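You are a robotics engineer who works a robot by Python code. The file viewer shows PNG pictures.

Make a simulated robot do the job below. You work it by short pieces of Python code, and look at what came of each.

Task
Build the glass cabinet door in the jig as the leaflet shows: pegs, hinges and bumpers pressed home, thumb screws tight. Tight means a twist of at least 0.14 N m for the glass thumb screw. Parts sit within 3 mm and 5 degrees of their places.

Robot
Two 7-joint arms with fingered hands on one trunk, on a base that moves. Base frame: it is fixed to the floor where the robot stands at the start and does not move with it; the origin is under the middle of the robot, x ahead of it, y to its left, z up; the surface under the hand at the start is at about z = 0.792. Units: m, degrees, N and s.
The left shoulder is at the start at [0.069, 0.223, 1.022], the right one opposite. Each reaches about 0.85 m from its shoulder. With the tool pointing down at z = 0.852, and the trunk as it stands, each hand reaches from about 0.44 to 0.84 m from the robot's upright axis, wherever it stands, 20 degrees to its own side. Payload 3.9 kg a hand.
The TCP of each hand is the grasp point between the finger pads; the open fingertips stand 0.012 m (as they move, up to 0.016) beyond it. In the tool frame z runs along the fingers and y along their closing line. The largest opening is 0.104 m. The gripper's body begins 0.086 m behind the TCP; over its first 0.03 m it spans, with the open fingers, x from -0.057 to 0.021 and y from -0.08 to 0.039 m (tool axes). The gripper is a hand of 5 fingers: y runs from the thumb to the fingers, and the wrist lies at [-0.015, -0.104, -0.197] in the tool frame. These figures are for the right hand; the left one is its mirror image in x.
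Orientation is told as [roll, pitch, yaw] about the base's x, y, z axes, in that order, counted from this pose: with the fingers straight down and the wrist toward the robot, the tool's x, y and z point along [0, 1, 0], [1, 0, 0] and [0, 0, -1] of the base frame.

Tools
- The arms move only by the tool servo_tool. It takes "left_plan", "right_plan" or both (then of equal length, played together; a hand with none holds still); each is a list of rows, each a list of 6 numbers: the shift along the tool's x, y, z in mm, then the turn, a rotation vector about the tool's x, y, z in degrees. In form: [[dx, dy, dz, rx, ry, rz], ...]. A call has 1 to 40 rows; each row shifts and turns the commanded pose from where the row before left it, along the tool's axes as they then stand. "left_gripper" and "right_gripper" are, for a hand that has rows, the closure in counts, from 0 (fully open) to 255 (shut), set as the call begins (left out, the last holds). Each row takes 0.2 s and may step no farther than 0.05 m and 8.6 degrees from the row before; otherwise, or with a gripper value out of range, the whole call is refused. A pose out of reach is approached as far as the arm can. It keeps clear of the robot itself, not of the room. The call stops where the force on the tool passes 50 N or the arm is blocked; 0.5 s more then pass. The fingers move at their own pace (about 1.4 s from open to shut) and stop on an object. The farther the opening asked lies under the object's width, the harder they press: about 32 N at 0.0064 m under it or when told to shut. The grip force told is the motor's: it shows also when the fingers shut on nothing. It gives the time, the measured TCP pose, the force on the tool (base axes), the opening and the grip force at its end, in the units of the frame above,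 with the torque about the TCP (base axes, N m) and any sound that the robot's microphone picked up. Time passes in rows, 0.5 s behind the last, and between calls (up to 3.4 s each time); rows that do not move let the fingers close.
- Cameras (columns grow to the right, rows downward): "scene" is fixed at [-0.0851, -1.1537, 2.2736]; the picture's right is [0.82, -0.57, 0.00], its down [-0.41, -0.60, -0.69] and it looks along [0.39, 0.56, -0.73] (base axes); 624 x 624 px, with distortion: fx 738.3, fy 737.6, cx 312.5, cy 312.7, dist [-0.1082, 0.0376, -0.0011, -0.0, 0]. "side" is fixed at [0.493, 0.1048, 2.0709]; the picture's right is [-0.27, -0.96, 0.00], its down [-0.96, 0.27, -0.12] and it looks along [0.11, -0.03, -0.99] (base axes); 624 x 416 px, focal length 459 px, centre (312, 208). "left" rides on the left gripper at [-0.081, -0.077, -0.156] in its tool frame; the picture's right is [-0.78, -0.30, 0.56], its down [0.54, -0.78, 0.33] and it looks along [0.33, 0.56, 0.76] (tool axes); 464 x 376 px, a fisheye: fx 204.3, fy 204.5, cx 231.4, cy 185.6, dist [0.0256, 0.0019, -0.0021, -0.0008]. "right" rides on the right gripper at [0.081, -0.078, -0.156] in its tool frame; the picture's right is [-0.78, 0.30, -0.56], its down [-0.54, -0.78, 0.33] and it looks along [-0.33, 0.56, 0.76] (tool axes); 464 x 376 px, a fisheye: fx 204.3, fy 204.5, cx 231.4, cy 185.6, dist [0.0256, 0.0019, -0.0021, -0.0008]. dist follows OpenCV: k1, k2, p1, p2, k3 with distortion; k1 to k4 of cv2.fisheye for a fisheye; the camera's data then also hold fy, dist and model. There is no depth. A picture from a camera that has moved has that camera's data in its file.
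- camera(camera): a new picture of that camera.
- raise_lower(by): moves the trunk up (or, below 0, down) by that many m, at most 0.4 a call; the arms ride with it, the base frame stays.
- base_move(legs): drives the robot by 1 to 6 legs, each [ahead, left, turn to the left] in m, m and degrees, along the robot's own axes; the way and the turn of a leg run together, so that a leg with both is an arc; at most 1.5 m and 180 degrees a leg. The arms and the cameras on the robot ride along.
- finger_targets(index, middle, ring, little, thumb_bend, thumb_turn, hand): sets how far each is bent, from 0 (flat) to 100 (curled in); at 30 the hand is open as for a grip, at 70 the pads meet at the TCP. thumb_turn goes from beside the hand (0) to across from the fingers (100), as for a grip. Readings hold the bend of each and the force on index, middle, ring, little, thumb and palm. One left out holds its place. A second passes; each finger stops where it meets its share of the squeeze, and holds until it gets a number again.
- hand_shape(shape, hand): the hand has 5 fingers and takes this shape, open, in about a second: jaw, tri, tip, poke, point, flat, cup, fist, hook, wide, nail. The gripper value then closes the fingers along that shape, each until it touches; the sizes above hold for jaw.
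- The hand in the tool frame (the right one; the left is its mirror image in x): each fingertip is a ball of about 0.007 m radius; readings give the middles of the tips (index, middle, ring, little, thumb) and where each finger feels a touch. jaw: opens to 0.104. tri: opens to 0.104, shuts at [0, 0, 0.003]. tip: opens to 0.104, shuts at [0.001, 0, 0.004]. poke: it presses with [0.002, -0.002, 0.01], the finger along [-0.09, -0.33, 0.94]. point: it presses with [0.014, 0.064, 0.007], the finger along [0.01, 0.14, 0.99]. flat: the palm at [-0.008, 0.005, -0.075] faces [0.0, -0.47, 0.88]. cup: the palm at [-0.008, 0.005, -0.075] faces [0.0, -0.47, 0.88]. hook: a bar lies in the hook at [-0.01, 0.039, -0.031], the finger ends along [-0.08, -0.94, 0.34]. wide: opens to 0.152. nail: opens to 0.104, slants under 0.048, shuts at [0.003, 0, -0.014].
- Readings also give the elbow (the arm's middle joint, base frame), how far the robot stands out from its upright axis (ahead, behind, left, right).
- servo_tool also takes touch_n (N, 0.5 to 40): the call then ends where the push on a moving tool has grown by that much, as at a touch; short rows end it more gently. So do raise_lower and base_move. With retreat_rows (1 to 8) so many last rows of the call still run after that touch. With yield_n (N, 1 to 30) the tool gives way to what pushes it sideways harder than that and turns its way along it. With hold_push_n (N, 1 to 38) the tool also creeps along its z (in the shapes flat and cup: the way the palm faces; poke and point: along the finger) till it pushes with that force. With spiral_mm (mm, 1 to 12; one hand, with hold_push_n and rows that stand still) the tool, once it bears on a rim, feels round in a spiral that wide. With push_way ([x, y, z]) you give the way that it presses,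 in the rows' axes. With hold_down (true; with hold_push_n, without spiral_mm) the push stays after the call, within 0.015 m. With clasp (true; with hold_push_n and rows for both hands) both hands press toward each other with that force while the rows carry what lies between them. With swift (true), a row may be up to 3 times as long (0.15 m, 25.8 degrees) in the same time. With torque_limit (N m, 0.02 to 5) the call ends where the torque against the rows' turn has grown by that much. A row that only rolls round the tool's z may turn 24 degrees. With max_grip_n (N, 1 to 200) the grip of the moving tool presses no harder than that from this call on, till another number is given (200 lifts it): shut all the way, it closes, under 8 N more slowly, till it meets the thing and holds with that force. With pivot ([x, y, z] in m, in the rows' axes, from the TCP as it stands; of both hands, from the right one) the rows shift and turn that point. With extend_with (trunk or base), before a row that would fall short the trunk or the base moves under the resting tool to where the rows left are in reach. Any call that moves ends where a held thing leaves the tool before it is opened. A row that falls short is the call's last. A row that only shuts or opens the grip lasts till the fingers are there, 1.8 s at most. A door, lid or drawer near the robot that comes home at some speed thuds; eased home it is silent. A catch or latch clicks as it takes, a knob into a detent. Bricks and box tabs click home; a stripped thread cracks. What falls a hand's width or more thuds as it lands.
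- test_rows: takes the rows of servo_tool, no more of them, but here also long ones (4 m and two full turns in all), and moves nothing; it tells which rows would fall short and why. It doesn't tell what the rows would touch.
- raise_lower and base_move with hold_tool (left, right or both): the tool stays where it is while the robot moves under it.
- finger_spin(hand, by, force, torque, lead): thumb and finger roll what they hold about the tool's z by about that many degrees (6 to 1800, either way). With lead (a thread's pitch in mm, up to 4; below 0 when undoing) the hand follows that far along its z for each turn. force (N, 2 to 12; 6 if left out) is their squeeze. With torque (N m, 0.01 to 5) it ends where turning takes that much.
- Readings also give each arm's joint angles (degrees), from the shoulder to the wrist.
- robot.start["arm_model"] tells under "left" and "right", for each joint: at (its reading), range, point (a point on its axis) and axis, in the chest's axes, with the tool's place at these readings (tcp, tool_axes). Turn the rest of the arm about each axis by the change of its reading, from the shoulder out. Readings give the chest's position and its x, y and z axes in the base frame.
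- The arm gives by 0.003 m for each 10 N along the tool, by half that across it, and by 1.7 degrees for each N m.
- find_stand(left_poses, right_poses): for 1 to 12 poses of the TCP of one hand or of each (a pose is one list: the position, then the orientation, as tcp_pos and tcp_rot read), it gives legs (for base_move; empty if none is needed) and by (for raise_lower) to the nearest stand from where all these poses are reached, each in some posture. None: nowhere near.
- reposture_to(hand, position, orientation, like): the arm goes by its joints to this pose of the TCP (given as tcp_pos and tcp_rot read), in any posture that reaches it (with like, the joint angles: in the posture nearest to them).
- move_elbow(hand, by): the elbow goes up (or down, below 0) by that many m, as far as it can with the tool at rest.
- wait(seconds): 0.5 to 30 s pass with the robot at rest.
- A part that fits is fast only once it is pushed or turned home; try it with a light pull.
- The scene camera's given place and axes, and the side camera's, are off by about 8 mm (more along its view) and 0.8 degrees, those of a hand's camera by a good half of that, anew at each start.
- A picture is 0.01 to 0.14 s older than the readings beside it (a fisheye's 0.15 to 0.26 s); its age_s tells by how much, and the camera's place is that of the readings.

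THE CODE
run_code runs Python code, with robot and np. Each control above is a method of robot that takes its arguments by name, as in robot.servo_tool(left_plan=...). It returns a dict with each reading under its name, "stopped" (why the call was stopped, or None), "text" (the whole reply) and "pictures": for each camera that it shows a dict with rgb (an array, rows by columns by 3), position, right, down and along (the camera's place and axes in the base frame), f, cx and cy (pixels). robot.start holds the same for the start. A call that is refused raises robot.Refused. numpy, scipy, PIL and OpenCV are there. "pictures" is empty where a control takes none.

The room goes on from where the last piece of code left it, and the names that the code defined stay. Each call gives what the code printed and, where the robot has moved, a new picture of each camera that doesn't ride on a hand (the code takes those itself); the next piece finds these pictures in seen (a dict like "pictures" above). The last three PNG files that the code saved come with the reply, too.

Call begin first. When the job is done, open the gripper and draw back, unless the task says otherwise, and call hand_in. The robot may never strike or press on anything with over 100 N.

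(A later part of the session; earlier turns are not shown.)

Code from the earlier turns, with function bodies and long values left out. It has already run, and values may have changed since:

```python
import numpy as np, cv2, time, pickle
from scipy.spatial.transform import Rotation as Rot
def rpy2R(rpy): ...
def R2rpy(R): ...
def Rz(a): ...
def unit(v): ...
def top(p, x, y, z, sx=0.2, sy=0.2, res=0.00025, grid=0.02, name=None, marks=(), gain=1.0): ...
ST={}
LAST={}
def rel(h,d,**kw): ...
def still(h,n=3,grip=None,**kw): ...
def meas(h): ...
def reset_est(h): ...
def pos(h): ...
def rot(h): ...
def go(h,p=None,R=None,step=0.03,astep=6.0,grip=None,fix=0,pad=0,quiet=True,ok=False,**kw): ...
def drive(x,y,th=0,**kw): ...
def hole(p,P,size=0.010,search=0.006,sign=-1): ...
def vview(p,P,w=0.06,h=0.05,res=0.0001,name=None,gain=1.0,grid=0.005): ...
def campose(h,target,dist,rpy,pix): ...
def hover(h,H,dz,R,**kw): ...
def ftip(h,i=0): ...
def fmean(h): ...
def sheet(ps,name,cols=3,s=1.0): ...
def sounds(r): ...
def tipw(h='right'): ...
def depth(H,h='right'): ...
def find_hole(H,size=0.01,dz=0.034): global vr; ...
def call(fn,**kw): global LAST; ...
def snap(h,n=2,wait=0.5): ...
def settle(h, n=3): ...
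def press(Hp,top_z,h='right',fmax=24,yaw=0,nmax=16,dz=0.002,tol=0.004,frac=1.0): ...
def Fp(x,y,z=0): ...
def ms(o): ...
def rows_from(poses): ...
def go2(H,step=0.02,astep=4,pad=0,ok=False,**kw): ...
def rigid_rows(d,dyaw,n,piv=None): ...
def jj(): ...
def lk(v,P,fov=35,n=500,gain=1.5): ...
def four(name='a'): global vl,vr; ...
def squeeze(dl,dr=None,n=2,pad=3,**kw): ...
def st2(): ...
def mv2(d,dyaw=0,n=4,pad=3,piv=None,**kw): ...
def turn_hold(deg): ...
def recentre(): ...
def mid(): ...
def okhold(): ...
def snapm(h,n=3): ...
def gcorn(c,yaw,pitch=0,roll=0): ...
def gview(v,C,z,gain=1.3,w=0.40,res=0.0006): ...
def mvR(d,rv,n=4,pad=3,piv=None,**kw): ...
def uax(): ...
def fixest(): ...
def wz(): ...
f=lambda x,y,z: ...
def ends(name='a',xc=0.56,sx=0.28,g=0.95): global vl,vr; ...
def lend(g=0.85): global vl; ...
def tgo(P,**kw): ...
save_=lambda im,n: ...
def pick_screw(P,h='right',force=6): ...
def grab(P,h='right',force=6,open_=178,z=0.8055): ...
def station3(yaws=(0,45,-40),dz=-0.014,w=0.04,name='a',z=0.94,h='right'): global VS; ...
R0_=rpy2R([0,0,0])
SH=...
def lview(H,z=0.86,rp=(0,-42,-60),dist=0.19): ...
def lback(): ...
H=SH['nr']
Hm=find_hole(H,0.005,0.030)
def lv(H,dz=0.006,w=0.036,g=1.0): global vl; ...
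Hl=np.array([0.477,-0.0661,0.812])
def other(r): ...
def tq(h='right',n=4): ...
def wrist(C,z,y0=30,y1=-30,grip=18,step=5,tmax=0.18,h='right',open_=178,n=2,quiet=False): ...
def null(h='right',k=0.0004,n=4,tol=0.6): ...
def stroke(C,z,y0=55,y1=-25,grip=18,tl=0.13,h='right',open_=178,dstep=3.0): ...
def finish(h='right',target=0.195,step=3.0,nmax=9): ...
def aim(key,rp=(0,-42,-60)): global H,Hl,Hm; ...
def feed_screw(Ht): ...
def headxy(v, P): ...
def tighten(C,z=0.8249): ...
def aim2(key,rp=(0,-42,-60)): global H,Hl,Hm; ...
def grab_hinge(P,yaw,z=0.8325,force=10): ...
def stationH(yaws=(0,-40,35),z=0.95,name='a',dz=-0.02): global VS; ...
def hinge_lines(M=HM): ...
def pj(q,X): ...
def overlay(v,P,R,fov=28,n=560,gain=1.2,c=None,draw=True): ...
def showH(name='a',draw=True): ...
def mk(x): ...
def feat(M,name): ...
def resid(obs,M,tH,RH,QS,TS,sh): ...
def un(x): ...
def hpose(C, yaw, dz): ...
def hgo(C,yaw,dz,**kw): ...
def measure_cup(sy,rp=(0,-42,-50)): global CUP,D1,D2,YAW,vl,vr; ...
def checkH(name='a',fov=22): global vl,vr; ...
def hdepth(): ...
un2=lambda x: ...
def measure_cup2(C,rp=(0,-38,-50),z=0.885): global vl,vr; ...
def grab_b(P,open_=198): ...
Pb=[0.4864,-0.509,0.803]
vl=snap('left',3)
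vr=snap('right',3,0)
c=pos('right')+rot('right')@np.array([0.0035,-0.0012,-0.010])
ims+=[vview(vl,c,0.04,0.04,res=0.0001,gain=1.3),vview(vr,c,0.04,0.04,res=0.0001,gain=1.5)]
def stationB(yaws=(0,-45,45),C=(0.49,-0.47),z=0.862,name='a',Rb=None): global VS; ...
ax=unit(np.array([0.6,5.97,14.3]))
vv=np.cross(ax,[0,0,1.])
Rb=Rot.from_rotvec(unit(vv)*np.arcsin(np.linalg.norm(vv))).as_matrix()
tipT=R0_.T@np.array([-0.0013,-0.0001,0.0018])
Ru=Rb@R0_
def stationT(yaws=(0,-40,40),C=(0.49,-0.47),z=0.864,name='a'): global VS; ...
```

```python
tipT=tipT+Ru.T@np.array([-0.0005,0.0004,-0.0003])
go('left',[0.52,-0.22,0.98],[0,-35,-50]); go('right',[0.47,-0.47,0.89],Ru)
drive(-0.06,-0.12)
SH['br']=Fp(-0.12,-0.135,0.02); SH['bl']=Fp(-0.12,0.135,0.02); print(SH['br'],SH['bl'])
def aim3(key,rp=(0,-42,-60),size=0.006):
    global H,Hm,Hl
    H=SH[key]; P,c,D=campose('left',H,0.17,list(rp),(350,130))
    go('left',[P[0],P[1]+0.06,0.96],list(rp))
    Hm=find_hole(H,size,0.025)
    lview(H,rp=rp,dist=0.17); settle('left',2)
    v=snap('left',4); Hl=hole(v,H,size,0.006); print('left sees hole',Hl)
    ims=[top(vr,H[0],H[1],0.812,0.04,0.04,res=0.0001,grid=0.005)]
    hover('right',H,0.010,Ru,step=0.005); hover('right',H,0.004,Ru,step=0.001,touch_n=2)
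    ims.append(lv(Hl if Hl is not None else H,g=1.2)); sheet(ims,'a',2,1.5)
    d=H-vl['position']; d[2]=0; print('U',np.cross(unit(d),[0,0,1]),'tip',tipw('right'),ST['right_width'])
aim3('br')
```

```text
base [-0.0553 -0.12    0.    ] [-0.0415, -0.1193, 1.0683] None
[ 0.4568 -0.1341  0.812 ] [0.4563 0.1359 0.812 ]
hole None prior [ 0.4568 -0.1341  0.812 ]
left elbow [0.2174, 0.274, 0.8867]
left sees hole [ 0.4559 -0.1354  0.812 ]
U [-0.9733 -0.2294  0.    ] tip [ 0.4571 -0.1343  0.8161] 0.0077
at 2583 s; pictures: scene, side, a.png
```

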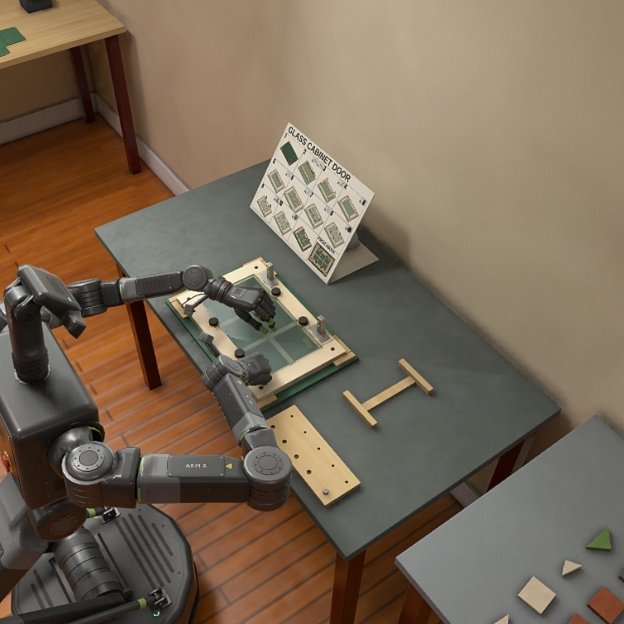

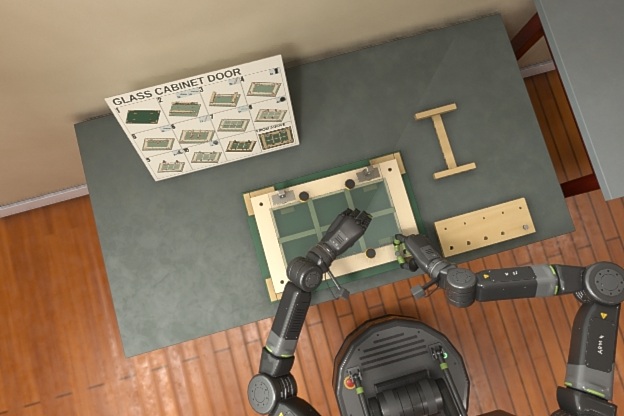

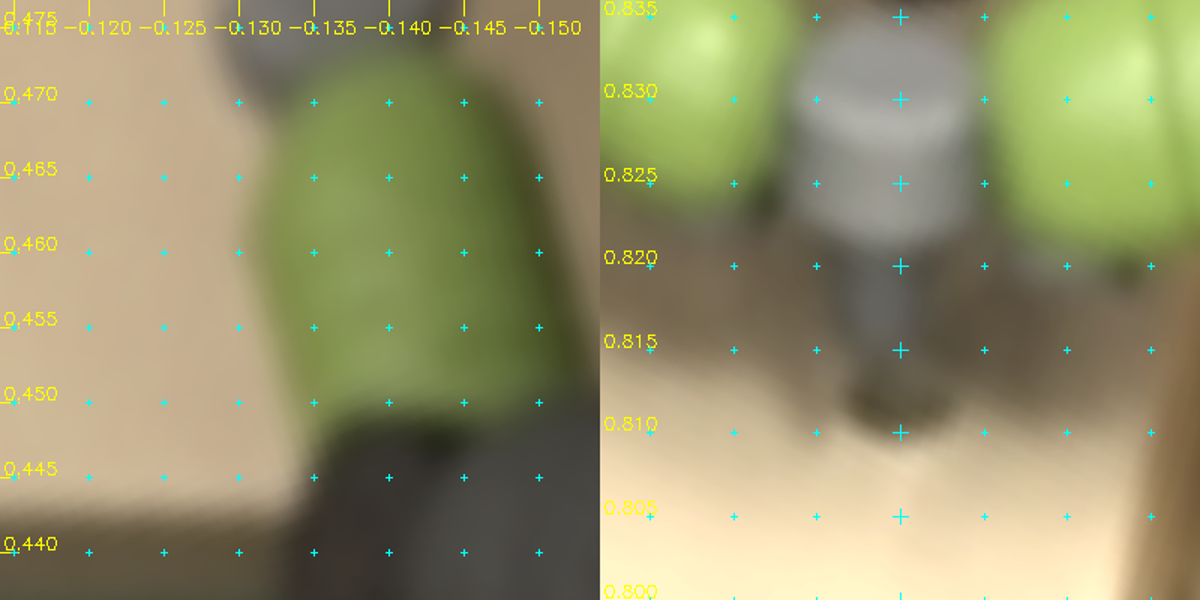

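```python
hover('right',H,0.008,Ru,step=0.003); hover('right',H+[0,-0.016,0],0.008,Ru,step=0.004); settle('right',2)
vr=snap('right',4); Hm=hole(vr,H,0.006,0.004); print('hole',Hm,'tip',tipw('right'),vr['position'])
Tt=tipw('right')+[0,0,0.016]
sheet([top(vr,H[0],H[1],0.812,0.04,0.04,res=0.0001,grid=0.005,gain=1.2),top(vr,Tt[0],Tt[1],Tt[2],0.03,0.03,res=0.000075,grid=0.005,gain=1.4)],'a',2,1.5)
```

```text
hole [ 0.456  -0.1349  0.812 ] tip [ 0.4558 -0.1504  0.8193] [ 0.3712 -0.1377  0.9863]
at 2587 s; pictures: scene, side, a.png
```

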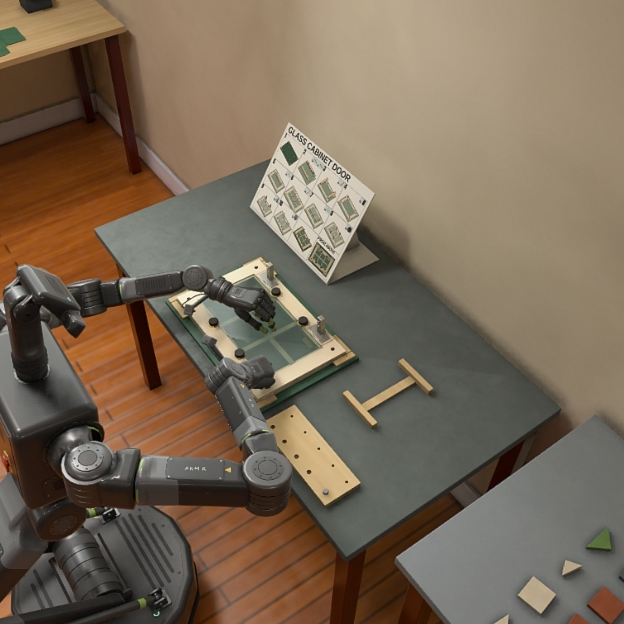

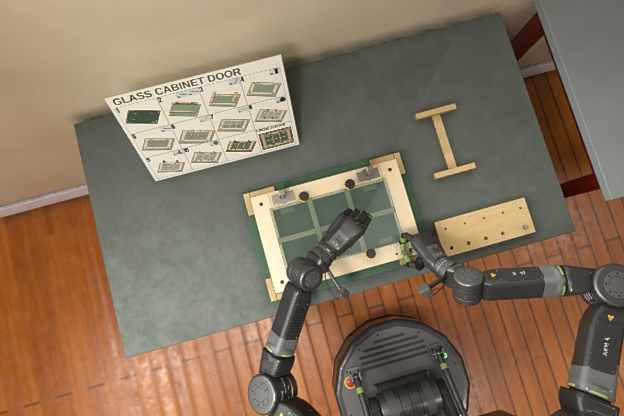

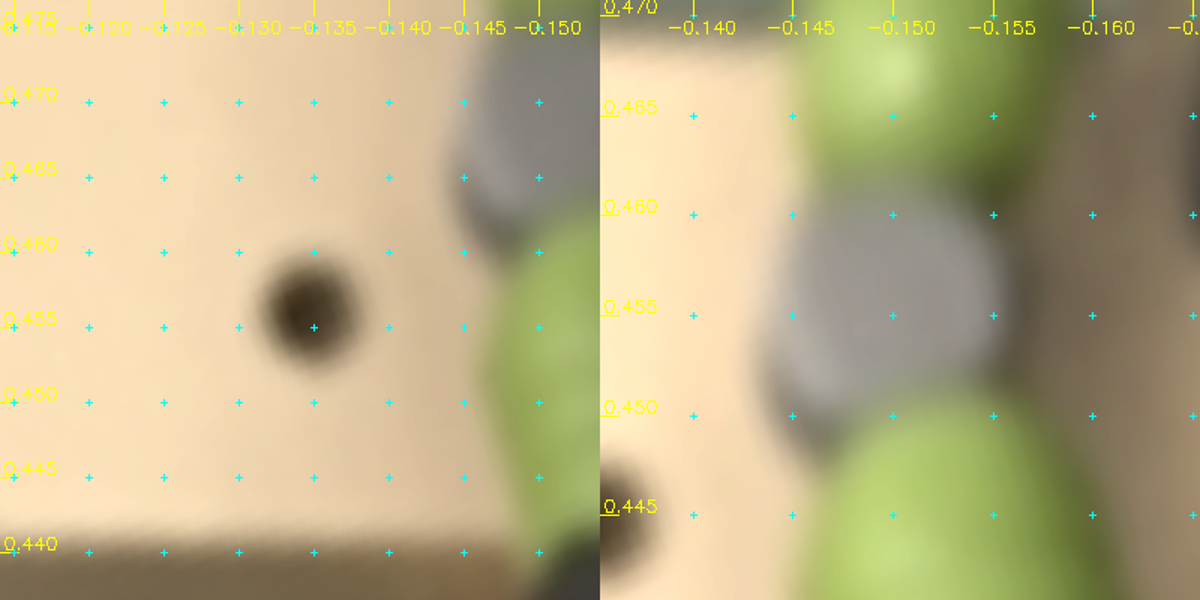

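```python
Ht=np.array([0.4560,-0.1353,0.812])
hover('right',Ht,0.007,Ru,step=0.003); hover('right',Ht,0.0035,Ru,step=0.001); save_(cv2.resize(lv(Hl,w=0.03,g=1.2),(700,700)),'a'); print(tipw('right'))
```

```text
[ 0.4563 -0.1352  0.8153]
at 2591 s; pictures: scene, side, a.png
```

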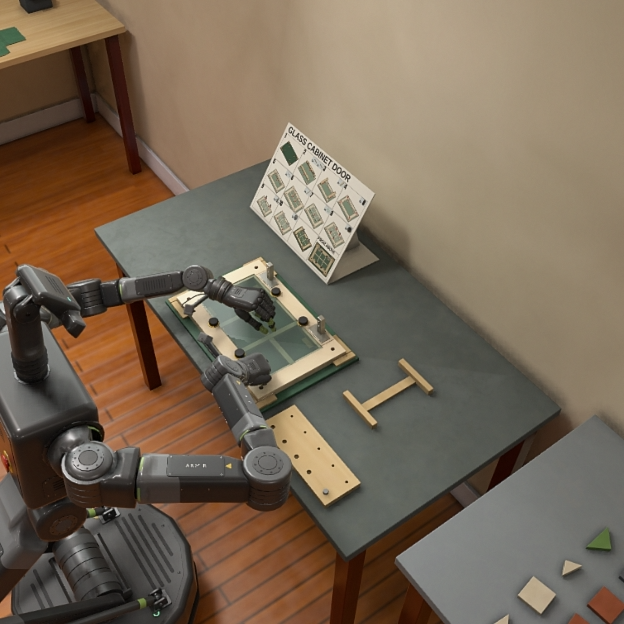

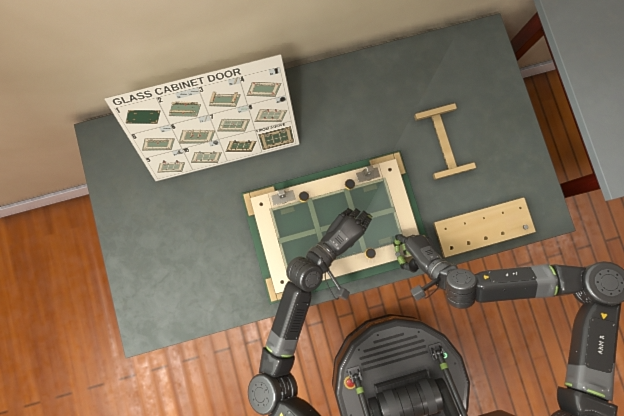

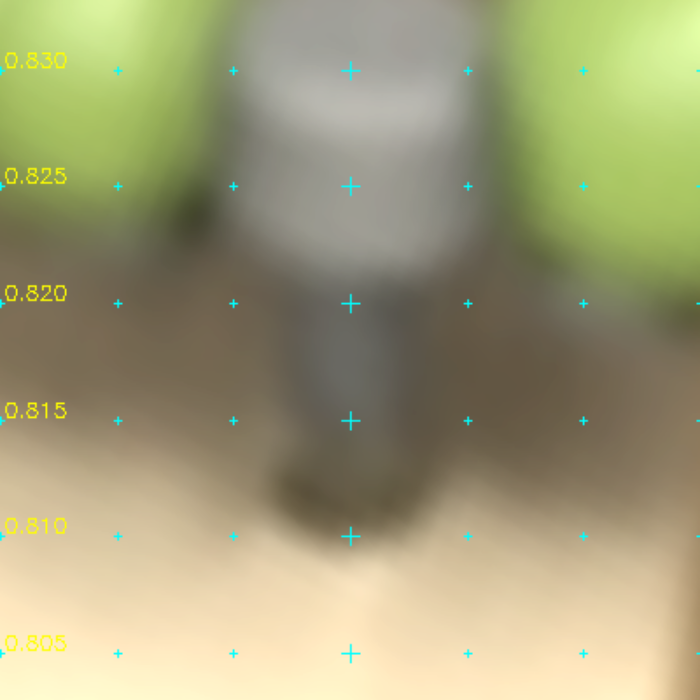

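```python
r=hover('right',Ht,-0.007,Ru,step=0.0005,touch_n=2.0,ok=True); still('right',3); print('depth',round(depth(Ht,'right'),4),fmean('right'),ST['right_width'],LAST.get('right_touch'),sounds(r))
save_(cv2.resize(lv(Hl,w=0.036,g=1.2),(700,700)),'a')
```

```text
depth 0.0063 [ 0.5  -0.19  1.06] 0.0077 [[0.0052, 0.0048, -0.0129], None, None, None, [0.0016, -0.01, -0.0122]] []
at 2596 s; pictures: scene, side, a.png
```

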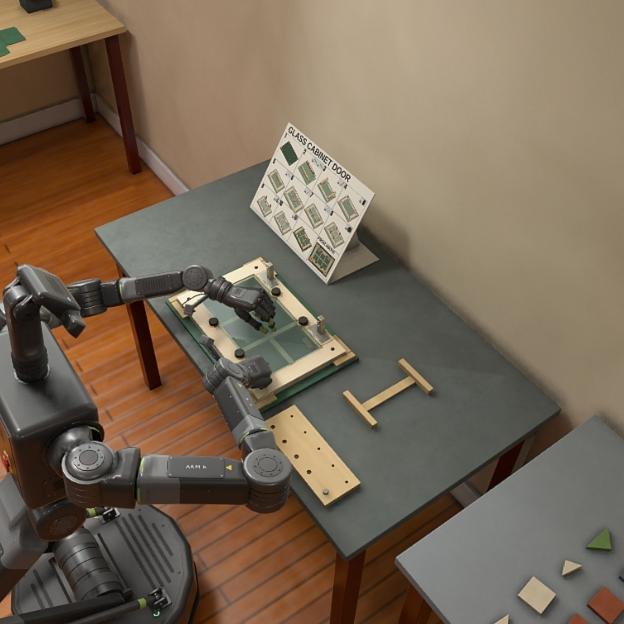

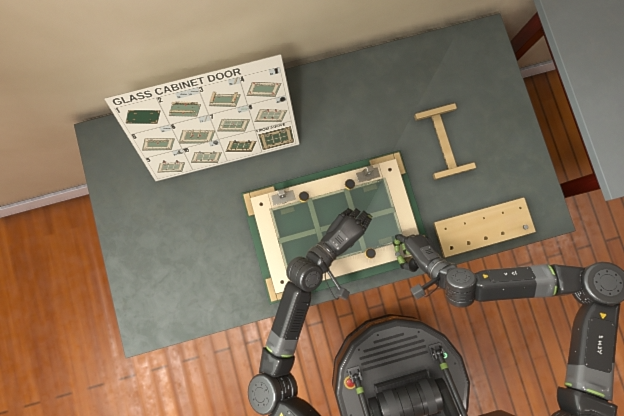

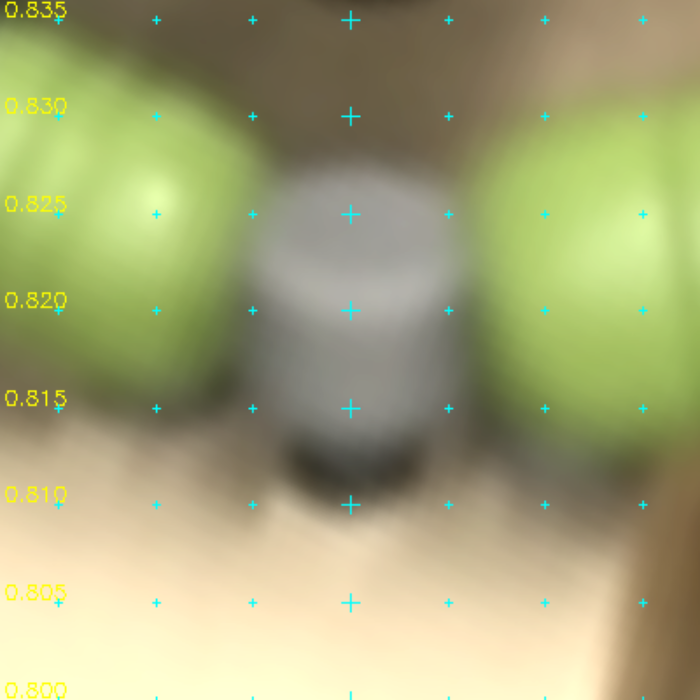

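```python
rel('right',[0,0,0.0004],step=0.0004)
still('right',4,grip=200); print(sounds(LAST)); reset_est('right')
rel('right',[0,0,0.03],step=0.005,touch_n=2); go('right',pos('right')+[0,0,0.02],[0,0,0]); settle('right',2)
imB=lv(Hl,w=0.036,g=1.0); vr=snap('right',3)
sheet([imB,top(vr,Ht[0],Ht[1],0.8195,0.036,0.036,res=0.00009,grid=0.005,gain=1.1)],'a',2,1.5)
```

```text
[]
at 2604 s; pictures: scene, side, a.png
```

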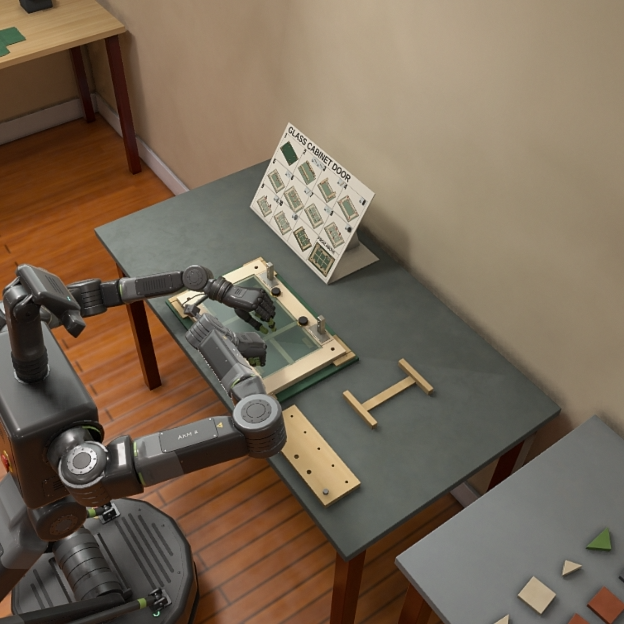

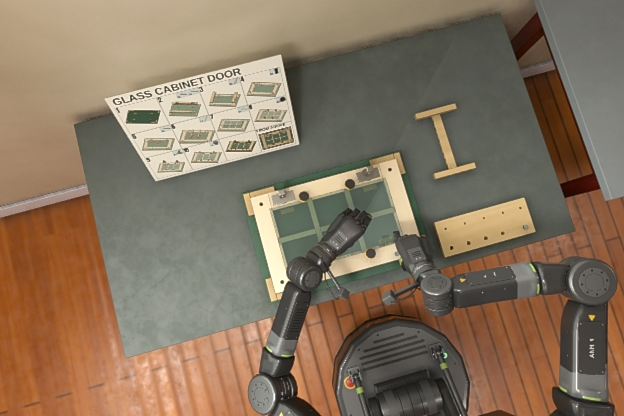

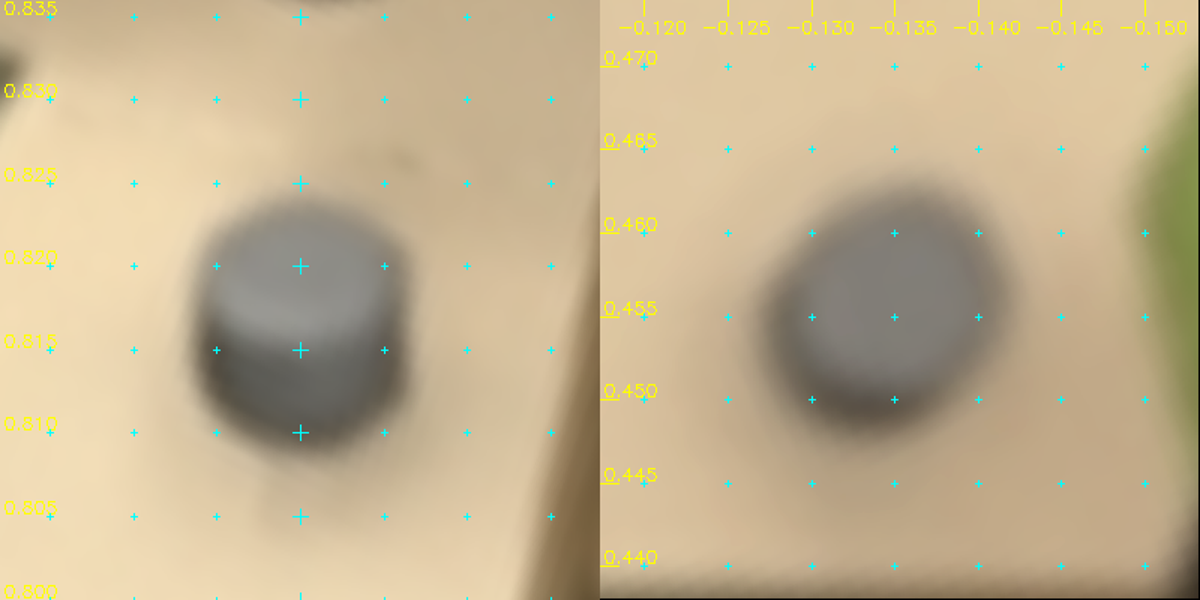

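```python
heard=press([0.4556,-0.1350],0.8192,'right',fmax=19); print(heard)
imC=lv(Hl,w=0.036,g=1.0); sheet([imB,imC],'a',2,1.5)
```

```text
tip over [ 0.4552 -0.1346  0.8309] [ 0.0022 -0.0004  0.0032]
first touch, top z 0.8186 [-0.6  0.2  1. ] True
[(3.9, 0.8248), (5.7, 0.8248), (7.5, 0.8253), (11.6, 0.8247), (14.6, 0.8244), (17.8, 0.8237), (21.1, 0.8241)] [ 0.4573 -0.1349  0.8241] [[0.0012, 0.0001, 0.007], None, None, None, None]
[]
at 2624 s; pictures: scene, side, a.png
```

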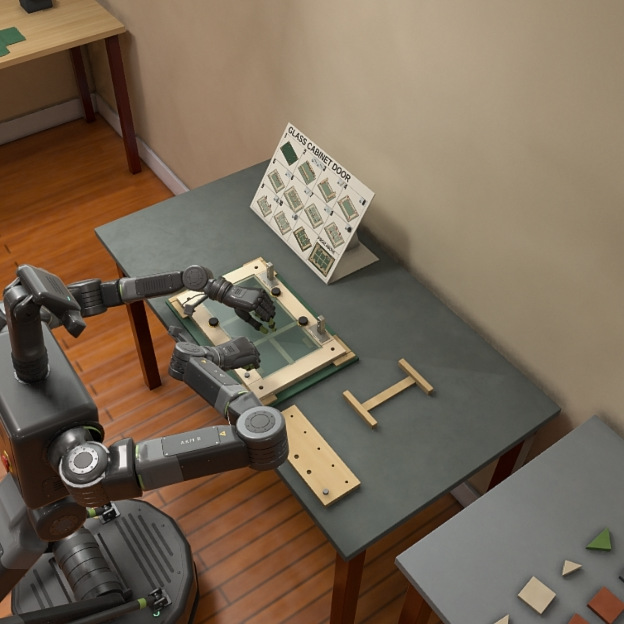

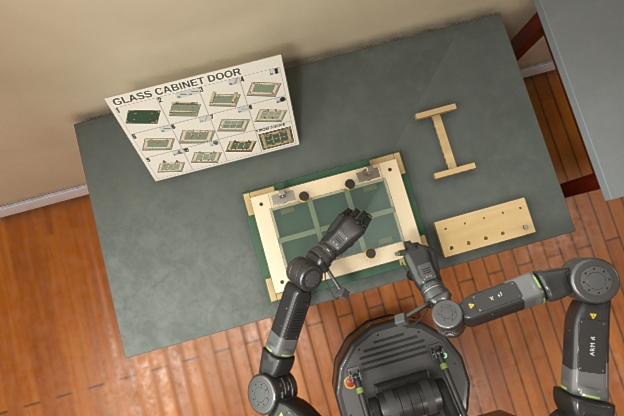

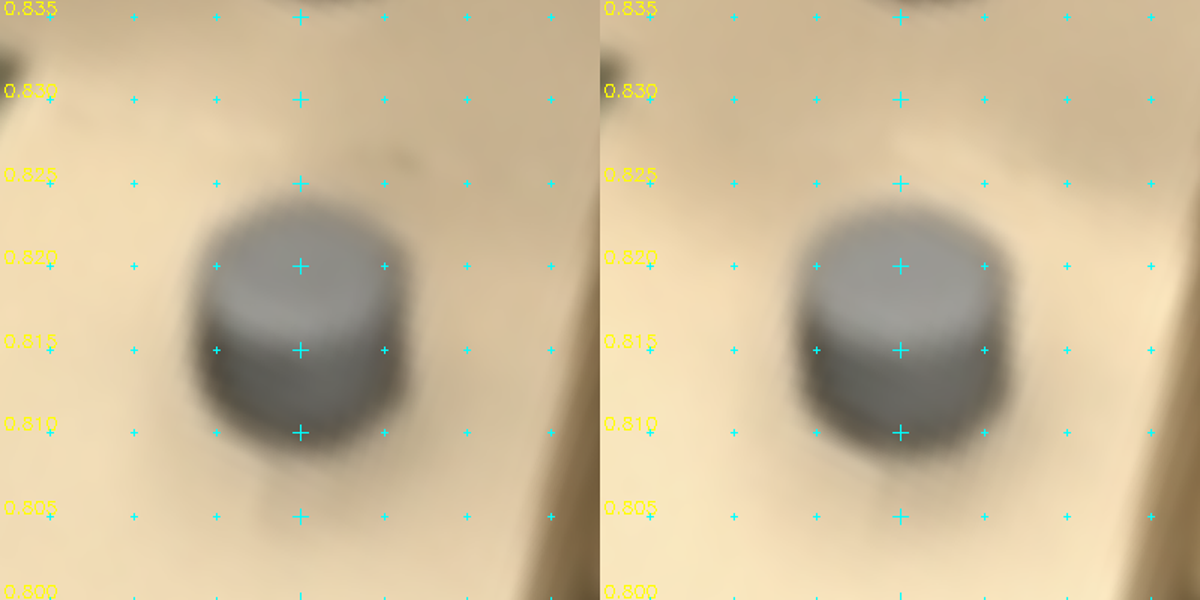

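```python
SND=[]
_call0=call
def call(fn,**kw):
    r=_call0(fn,**kw)
    if 'heard' in r: SND.append((r['time'],r['heard'])); print('   HEARD',r['heard'],'at',r['time'])
    return r
def pull_test(P,zs=0.812,yaw=0):
    if ST['right_shape']!='nail': call('hand_shape',shape='nail',hand='right')
    R=rpy2R([0,-3,yaw]); off=R@np.array([0.0033,-0.0012,-0.014]); T=np.array(P[:2])-off[:2]
    go('right',[*T,zs+0.03],R,grip=203,step=0.015); go('right',[*T,zs+0.004],R,step=0.004,touch_n=2)
    go('right',[*T,zs-0.010],R,step=0.0008,touch_n=1.3,ok=True); still('right',2); print('down',meas('right')[0],fmean('right'))
    still('right',5,grip=255,max_grip_n=5); print('shut',fmean('right'),ST['right_width'],ST['right_grip_force'],LAST.get('right_touch'))
    for i in range(4):
        rel('right',[0,0,0.0009],step=0.0005,pad=2); print(' pull',fmean('right'),meas('right')[0][2],ST['right_width'])
        if fmean('right')[2]<-1.8: break
    return lv(Hl,w=0.036,g=1.2)
imD=pull_test([0.4560,-0.1350]); sheet([imC,imD],'a',2,1.5)
```

```text
right p=[0.4576, -0.1403, 0.8048] r=[-0.1, -2.6, 0.2] F=[-0.7, -1.1, 1.5] T=[0.0, 0.06, 0.04] w=0.0216 g=0.0
   STOPPED: stopped in row 16 (right hand): the force on the tool changed by as much as was asked; the commanded pose now 
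down [ 0.4575 -0.1404  0.805 ] [-0.52 -0.5   2.11]
shut [ 0.28 -0.5   1.39] 0.0085 5.3 [[0.0041, 0.0051, -0.0134], None, None, None, [0.0037, -0.0068, -0.0137]]
 pull [ 0.92 -0.93 -0.07] 0.8051 0.008
 pull [-0.45 -0.74 -1.17] 0.8051 0.0079
 pull [ 1.87 -0.17  1.02] 0.8085 0.0073
 pull [2.87 0.28 1.95] 0.8085 0.0074
at 2640 s; pictures: scene, side, a.png
```

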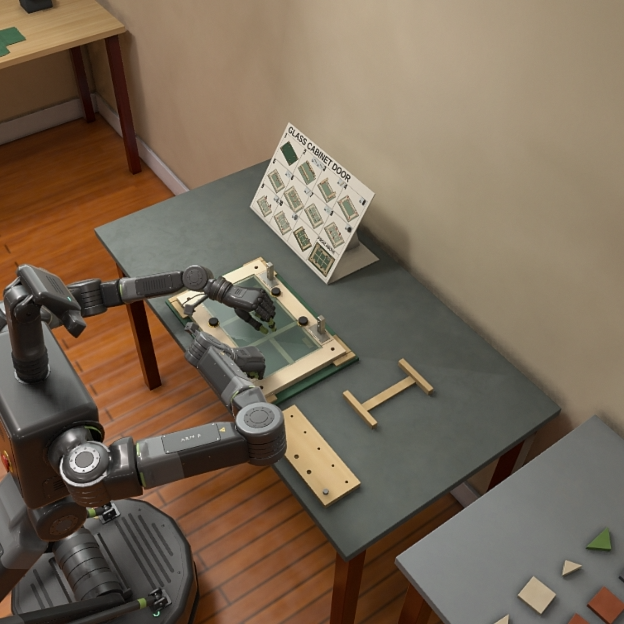

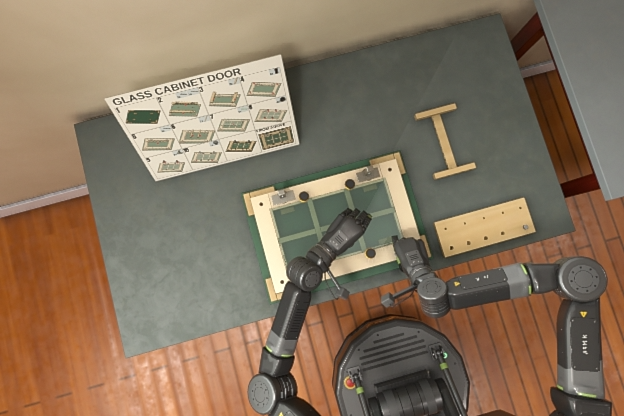

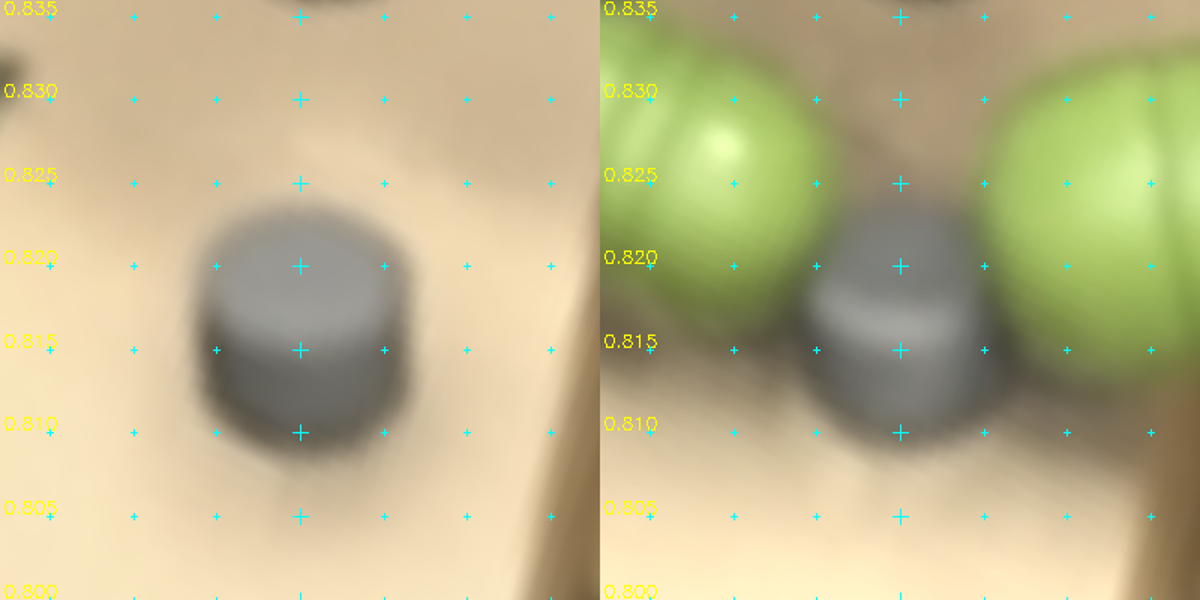

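```python
still('right',4,grip=200); reset_est('right'); rel('right',[0,0,0.03],step=0.006); go('right',[0.47,-0.20,0.90],[0,0,0])
go('left',pos('left')+[-0.03,0.03,0.11],None)
drive(-0.08,-0.36)
Pb=np.array([0.4317,-0.5045,0.803]); R=rpy2R([0,-3,0]); off=R@np.array([0.0033,-0.0012,-0.014]); T=Pb[:2]-off[:2]
go('right',[*T,0.88],R,grip=203)
rp=[0,-42,-60]; P,c,D=campose('left',Pb,0.17,rp,(350,130))
go('left',[P[0],P[1]+0.03,0.95],rp); go('left',[P[0],P[1],0.85],rp,step=0.015,touch_n=3); settle('left',2)
go('right',[*T,0.812],R,step=0.01,touch_n=2); settle('right',3)
vr=snap('right',4); print(ftip('right',0),ftip('right',4),ST['right_width'])
sheet([lv(Pb,dz=0.010,w=0.05,g=1.1),top(vr,Pb[0],Pb[1],0.8033,0.04,0.04,res=0.0001,grid=0.005,gain=1.3)],'a',2,1.5)
```

```text
base [-0.0832 -0.3667  0.2   ] [-0.0662, -0.3652, 1.0683] None
[ 0.449  -0.5073  0.8274] [ 0.4128 -0.5076  0.827 ] 0.0216
at 2664 s; pictures: scene, side, a.png
```

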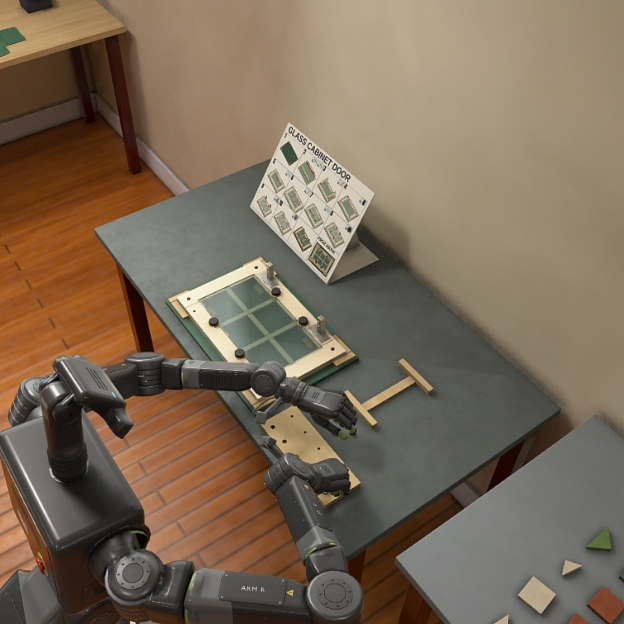

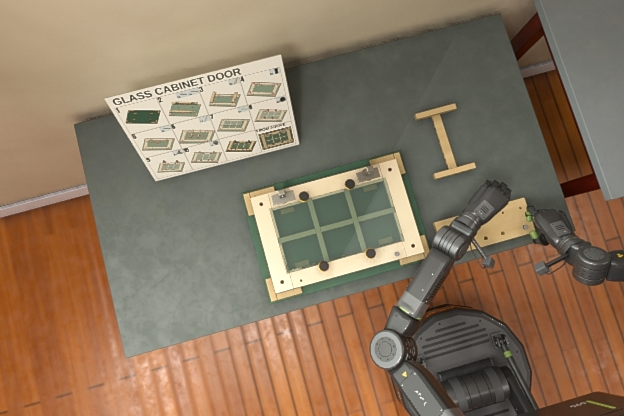

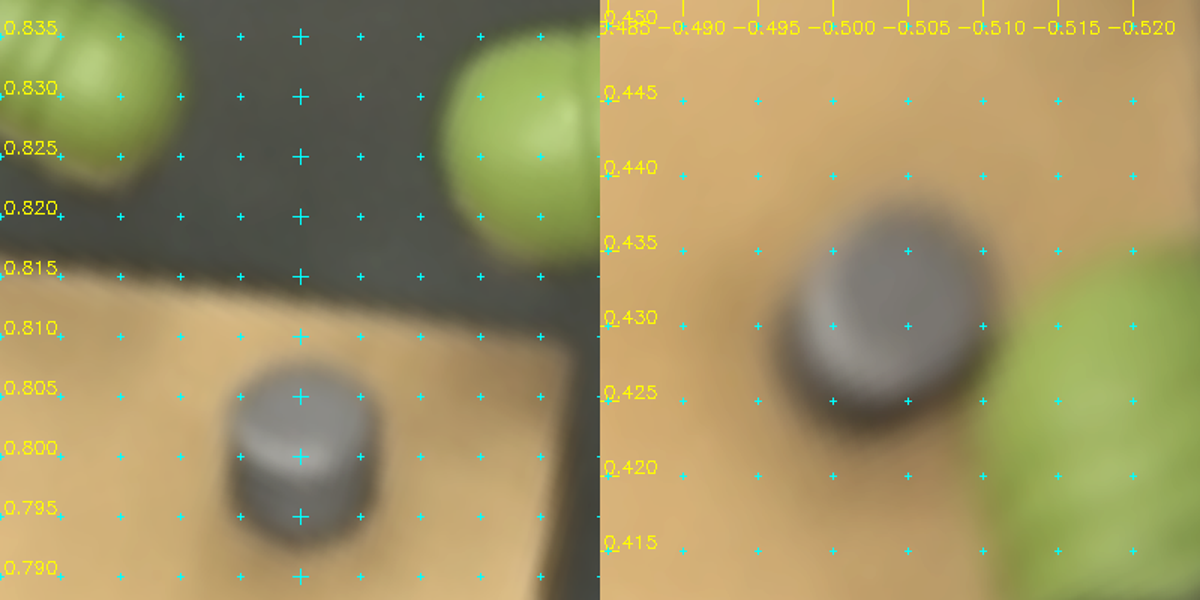

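```python
print(pos('right'),meas('right')[0],ST['right_tcp_rot'],ST['right_fingertips'][0],ST['right_fingertips'][4],T)
def pinch_mid():
    t=np.array(ST['right_fingertips']); return pos('right')+rot('right')@((t[0]+t[4])/2)
for i in range(2):
    d=np.array([0.4318,-0.5044])-pinch_mid()[:2]; rel('right',[d[0],d[1],-0.003],step=0.001,pad=2); print(d,pos('right'),meas('right')[0],pinch_mid(),ST['right_fingertips'][0],ST['right_fingertips'][4])
vr=snap('right',4)
sheet([lv(Pb,dz=0.010,w=0.05,g=1.1),top(vr,Pb[0],Pb[1],0.8033,0.04,0.04,res=0.0001,grid=0.005,gain=1.3)],'a',2,1.5)
```

```text
[ 0.432  -0.509   0.8135] [ 0.432  -0.5097  0.8133] [-0.1, -3.2, -0.1] [0.0023, 0.0178, -0.0131] [0.0019, -0.0184, -0.0148] [ 0.4336 -0.5078]
[0.0009 0.0025] [ 0.4329 -0.5068  0.8106] [ 0.4328 -0.5075  0.8108] [ 0.4318 -0.5047  0.8245] [0.0023, 0.0178, -0.0131] [0.0019, -0.0184, -0.0148]
[0.     0.0003] [ 0.433  -0.5063  0.8078] [ 0.4333 -0.5058  0.8084] [ 0.4319 -0.5042  0.8217] [0.0023, 0.0178, -0.0131] [0.0019, -0.0184, -0.0148]
at 2667 s; pictures: scene, side, a.png
```

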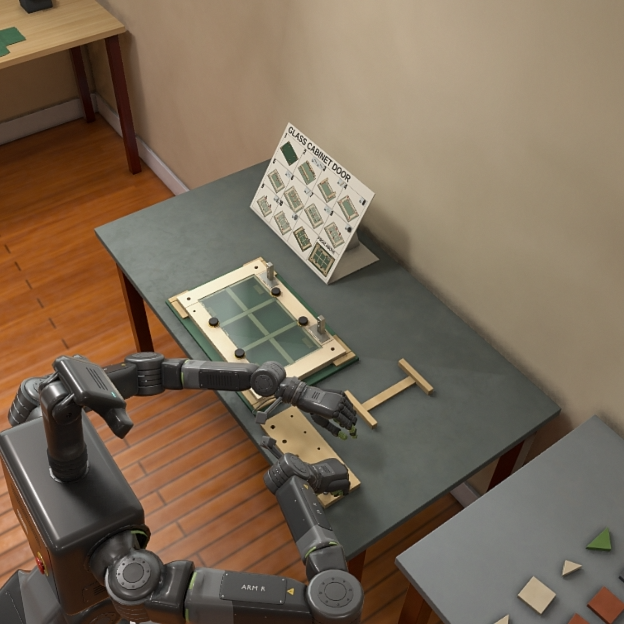

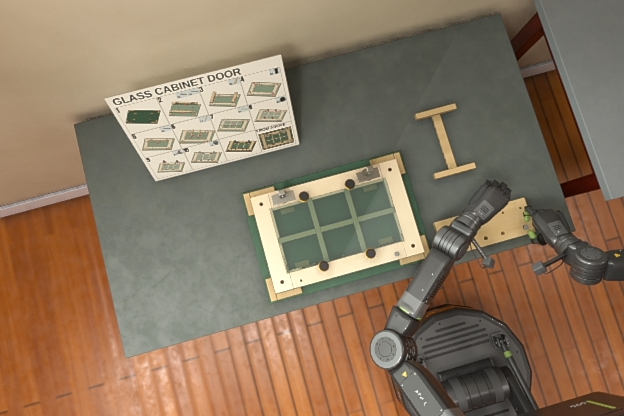

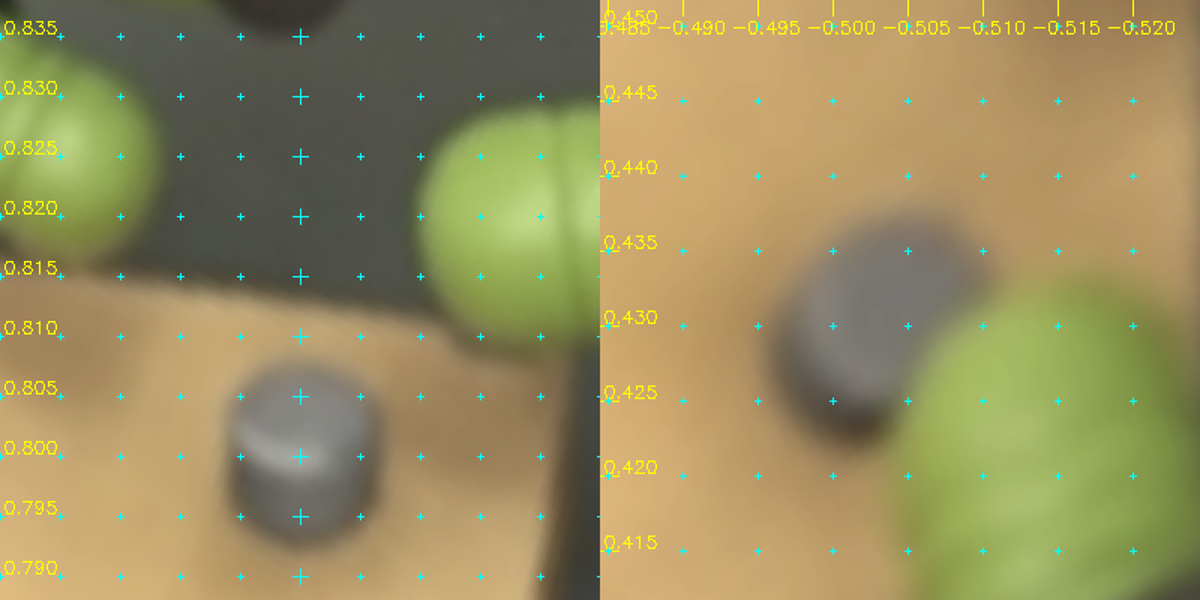

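```python
import inspect
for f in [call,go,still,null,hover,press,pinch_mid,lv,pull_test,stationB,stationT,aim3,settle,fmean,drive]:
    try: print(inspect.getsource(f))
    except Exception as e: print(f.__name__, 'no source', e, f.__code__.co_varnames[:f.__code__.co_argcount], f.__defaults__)
print(pos('right'),pinch_mid(),SND)
```

```text
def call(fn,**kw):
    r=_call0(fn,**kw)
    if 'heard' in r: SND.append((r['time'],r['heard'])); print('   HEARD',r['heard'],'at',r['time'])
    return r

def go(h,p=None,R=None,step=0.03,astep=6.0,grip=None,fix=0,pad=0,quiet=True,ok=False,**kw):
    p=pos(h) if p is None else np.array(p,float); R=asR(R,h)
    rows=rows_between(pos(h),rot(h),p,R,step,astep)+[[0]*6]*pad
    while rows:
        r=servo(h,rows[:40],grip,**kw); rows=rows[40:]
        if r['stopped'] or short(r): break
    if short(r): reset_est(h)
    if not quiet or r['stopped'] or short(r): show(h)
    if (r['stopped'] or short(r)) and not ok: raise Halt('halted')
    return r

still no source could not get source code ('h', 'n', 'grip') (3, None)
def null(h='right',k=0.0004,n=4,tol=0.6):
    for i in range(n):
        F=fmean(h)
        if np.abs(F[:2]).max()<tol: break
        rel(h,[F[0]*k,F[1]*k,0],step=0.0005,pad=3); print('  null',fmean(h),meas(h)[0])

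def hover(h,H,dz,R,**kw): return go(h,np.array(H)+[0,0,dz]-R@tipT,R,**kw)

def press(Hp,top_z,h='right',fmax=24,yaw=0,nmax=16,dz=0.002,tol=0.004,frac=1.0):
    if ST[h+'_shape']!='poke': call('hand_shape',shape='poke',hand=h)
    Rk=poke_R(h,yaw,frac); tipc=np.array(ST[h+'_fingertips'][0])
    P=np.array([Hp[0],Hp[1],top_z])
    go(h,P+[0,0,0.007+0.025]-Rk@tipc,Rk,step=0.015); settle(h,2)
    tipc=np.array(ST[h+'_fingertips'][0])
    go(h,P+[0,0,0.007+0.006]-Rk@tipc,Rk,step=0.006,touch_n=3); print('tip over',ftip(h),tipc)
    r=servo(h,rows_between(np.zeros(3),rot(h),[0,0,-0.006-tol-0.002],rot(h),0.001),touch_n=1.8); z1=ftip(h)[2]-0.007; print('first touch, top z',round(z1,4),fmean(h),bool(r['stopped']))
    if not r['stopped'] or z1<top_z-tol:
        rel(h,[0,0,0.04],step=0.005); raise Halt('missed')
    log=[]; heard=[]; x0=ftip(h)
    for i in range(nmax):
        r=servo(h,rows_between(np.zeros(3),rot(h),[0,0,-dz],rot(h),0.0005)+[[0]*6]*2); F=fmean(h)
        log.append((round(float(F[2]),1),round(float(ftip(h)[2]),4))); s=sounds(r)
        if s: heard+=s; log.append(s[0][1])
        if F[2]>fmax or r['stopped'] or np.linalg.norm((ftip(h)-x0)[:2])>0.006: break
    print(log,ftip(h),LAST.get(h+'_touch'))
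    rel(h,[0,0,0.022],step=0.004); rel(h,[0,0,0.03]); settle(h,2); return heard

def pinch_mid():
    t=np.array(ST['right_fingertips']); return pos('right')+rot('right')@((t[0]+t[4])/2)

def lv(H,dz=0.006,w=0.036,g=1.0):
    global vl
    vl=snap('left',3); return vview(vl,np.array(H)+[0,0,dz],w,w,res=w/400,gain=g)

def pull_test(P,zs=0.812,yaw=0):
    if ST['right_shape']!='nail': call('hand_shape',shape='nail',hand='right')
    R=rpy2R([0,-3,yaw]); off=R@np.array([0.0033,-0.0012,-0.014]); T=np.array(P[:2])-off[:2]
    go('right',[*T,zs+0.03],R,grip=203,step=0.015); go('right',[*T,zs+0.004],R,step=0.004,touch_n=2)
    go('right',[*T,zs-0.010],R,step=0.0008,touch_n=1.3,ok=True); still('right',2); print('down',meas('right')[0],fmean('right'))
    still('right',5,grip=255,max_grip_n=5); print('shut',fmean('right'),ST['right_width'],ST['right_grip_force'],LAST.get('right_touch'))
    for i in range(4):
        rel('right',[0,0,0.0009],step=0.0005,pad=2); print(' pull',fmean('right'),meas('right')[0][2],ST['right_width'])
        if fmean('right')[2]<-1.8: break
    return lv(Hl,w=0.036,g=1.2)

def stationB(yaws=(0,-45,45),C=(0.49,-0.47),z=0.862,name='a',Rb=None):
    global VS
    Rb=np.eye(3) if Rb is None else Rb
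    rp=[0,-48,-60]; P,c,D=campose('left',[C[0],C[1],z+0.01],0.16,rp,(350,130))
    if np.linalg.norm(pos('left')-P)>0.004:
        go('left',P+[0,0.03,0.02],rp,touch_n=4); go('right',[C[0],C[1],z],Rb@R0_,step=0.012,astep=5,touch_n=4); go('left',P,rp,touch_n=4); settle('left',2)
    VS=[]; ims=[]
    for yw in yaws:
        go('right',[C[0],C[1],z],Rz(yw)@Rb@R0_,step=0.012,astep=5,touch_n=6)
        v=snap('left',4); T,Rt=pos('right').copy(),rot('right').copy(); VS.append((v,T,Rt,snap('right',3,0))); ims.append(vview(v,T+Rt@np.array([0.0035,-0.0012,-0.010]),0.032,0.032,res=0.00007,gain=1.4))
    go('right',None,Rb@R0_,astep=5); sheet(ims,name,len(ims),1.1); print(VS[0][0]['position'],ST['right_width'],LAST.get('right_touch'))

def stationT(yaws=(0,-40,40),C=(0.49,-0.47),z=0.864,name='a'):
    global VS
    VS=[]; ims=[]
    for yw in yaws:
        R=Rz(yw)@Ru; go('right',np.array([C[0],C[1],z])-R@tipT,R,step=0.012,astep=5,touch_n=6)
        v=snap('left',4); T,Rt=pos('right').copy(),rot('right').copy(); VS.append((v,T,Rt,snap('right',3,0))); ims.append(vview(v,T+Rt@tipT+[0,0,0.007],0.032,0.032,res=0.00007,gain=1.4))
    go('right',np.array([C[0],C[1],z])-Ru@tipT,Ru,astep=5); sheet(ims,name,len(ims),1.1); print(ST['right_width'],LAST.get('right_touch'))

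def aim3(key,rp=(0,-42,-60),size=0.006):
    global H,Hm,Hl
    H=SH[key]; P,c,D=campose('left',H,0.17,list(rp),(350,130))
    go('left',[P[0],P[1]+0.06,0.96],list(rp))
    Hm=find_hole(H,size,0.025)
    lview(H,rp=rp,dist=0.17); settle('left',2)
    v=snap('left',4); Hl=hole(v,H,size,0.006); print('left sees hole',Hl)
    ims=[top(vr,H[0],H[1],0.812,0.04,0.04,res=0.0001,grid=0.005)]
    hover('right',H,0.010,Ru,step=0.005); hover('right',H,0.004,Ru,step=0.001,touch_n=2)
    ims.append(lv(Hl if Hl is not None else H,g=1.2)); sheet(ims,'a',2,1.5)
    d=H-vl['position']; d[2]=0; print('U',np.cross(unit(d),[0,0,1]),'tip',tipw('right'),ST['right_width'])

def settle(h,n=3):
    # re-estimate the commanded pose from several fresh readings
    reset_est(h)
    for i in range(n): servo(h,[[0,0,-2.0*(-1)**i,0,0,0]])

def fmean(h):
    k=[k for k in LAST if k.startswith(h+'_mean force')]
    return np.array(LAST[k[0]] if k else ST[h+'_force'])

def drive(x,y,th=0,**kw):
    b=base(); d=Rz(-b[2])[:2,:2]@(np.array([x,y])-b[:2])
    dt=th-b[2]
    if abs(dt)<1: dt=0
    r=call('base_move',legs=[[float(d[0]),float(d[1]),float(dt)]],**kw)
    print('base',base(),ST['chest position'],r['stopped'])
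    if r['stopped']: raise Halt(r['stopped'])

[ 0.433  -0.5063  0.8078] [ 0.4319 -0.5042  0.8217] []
at 2667 s; pictures: none, as the robot has not moved
```

```python
Rp=rpy2R([0,-3,0]); B2=np.array([0.4318,-0.5044,0.7965])
go('right',[0.4325,-0.507,0.800],Rp,step=0.003,touch_n=2)
go('right',[0.4325,-0.507,0.785],Rp,step=0.0008,touch_n=1.3,ok=True); still('right',2)
print('down',meas('right')[0],fmean('right'),LAST.get('right_touch'),pinch_mid())
a=lv(B2,dz=0.006,w=0.04,g=1.2); vr=snap('right',3,0)
sheet([a,vview(vr,B2+[0,0,0.006],0.04,0.04,res=0.0001,gain=1.2)],'a',2,1.5)
```

```text
right p=[0.4328, -0.5072, 0.7901] r=[-0.1, -3.2, -0.1] F=[-0.2, -0.6, 0.7] T=[-0.02, 0.0, -0.03] w=0.0216 g=0.0
   STOPPED: stopped in row 15 (right hand): the force on the tool changed by as much as was asked; the commanded pose now 
down [ 0.4329 -0.5085  0.7909] [-0.11  0.5   0.9 ] [None, None, None, None, [0.0032, -0.0187, -0.0064]] [ 0.432  -0.5049  0.8044]
at 2673 s; pictures: scene, side, a.png
```

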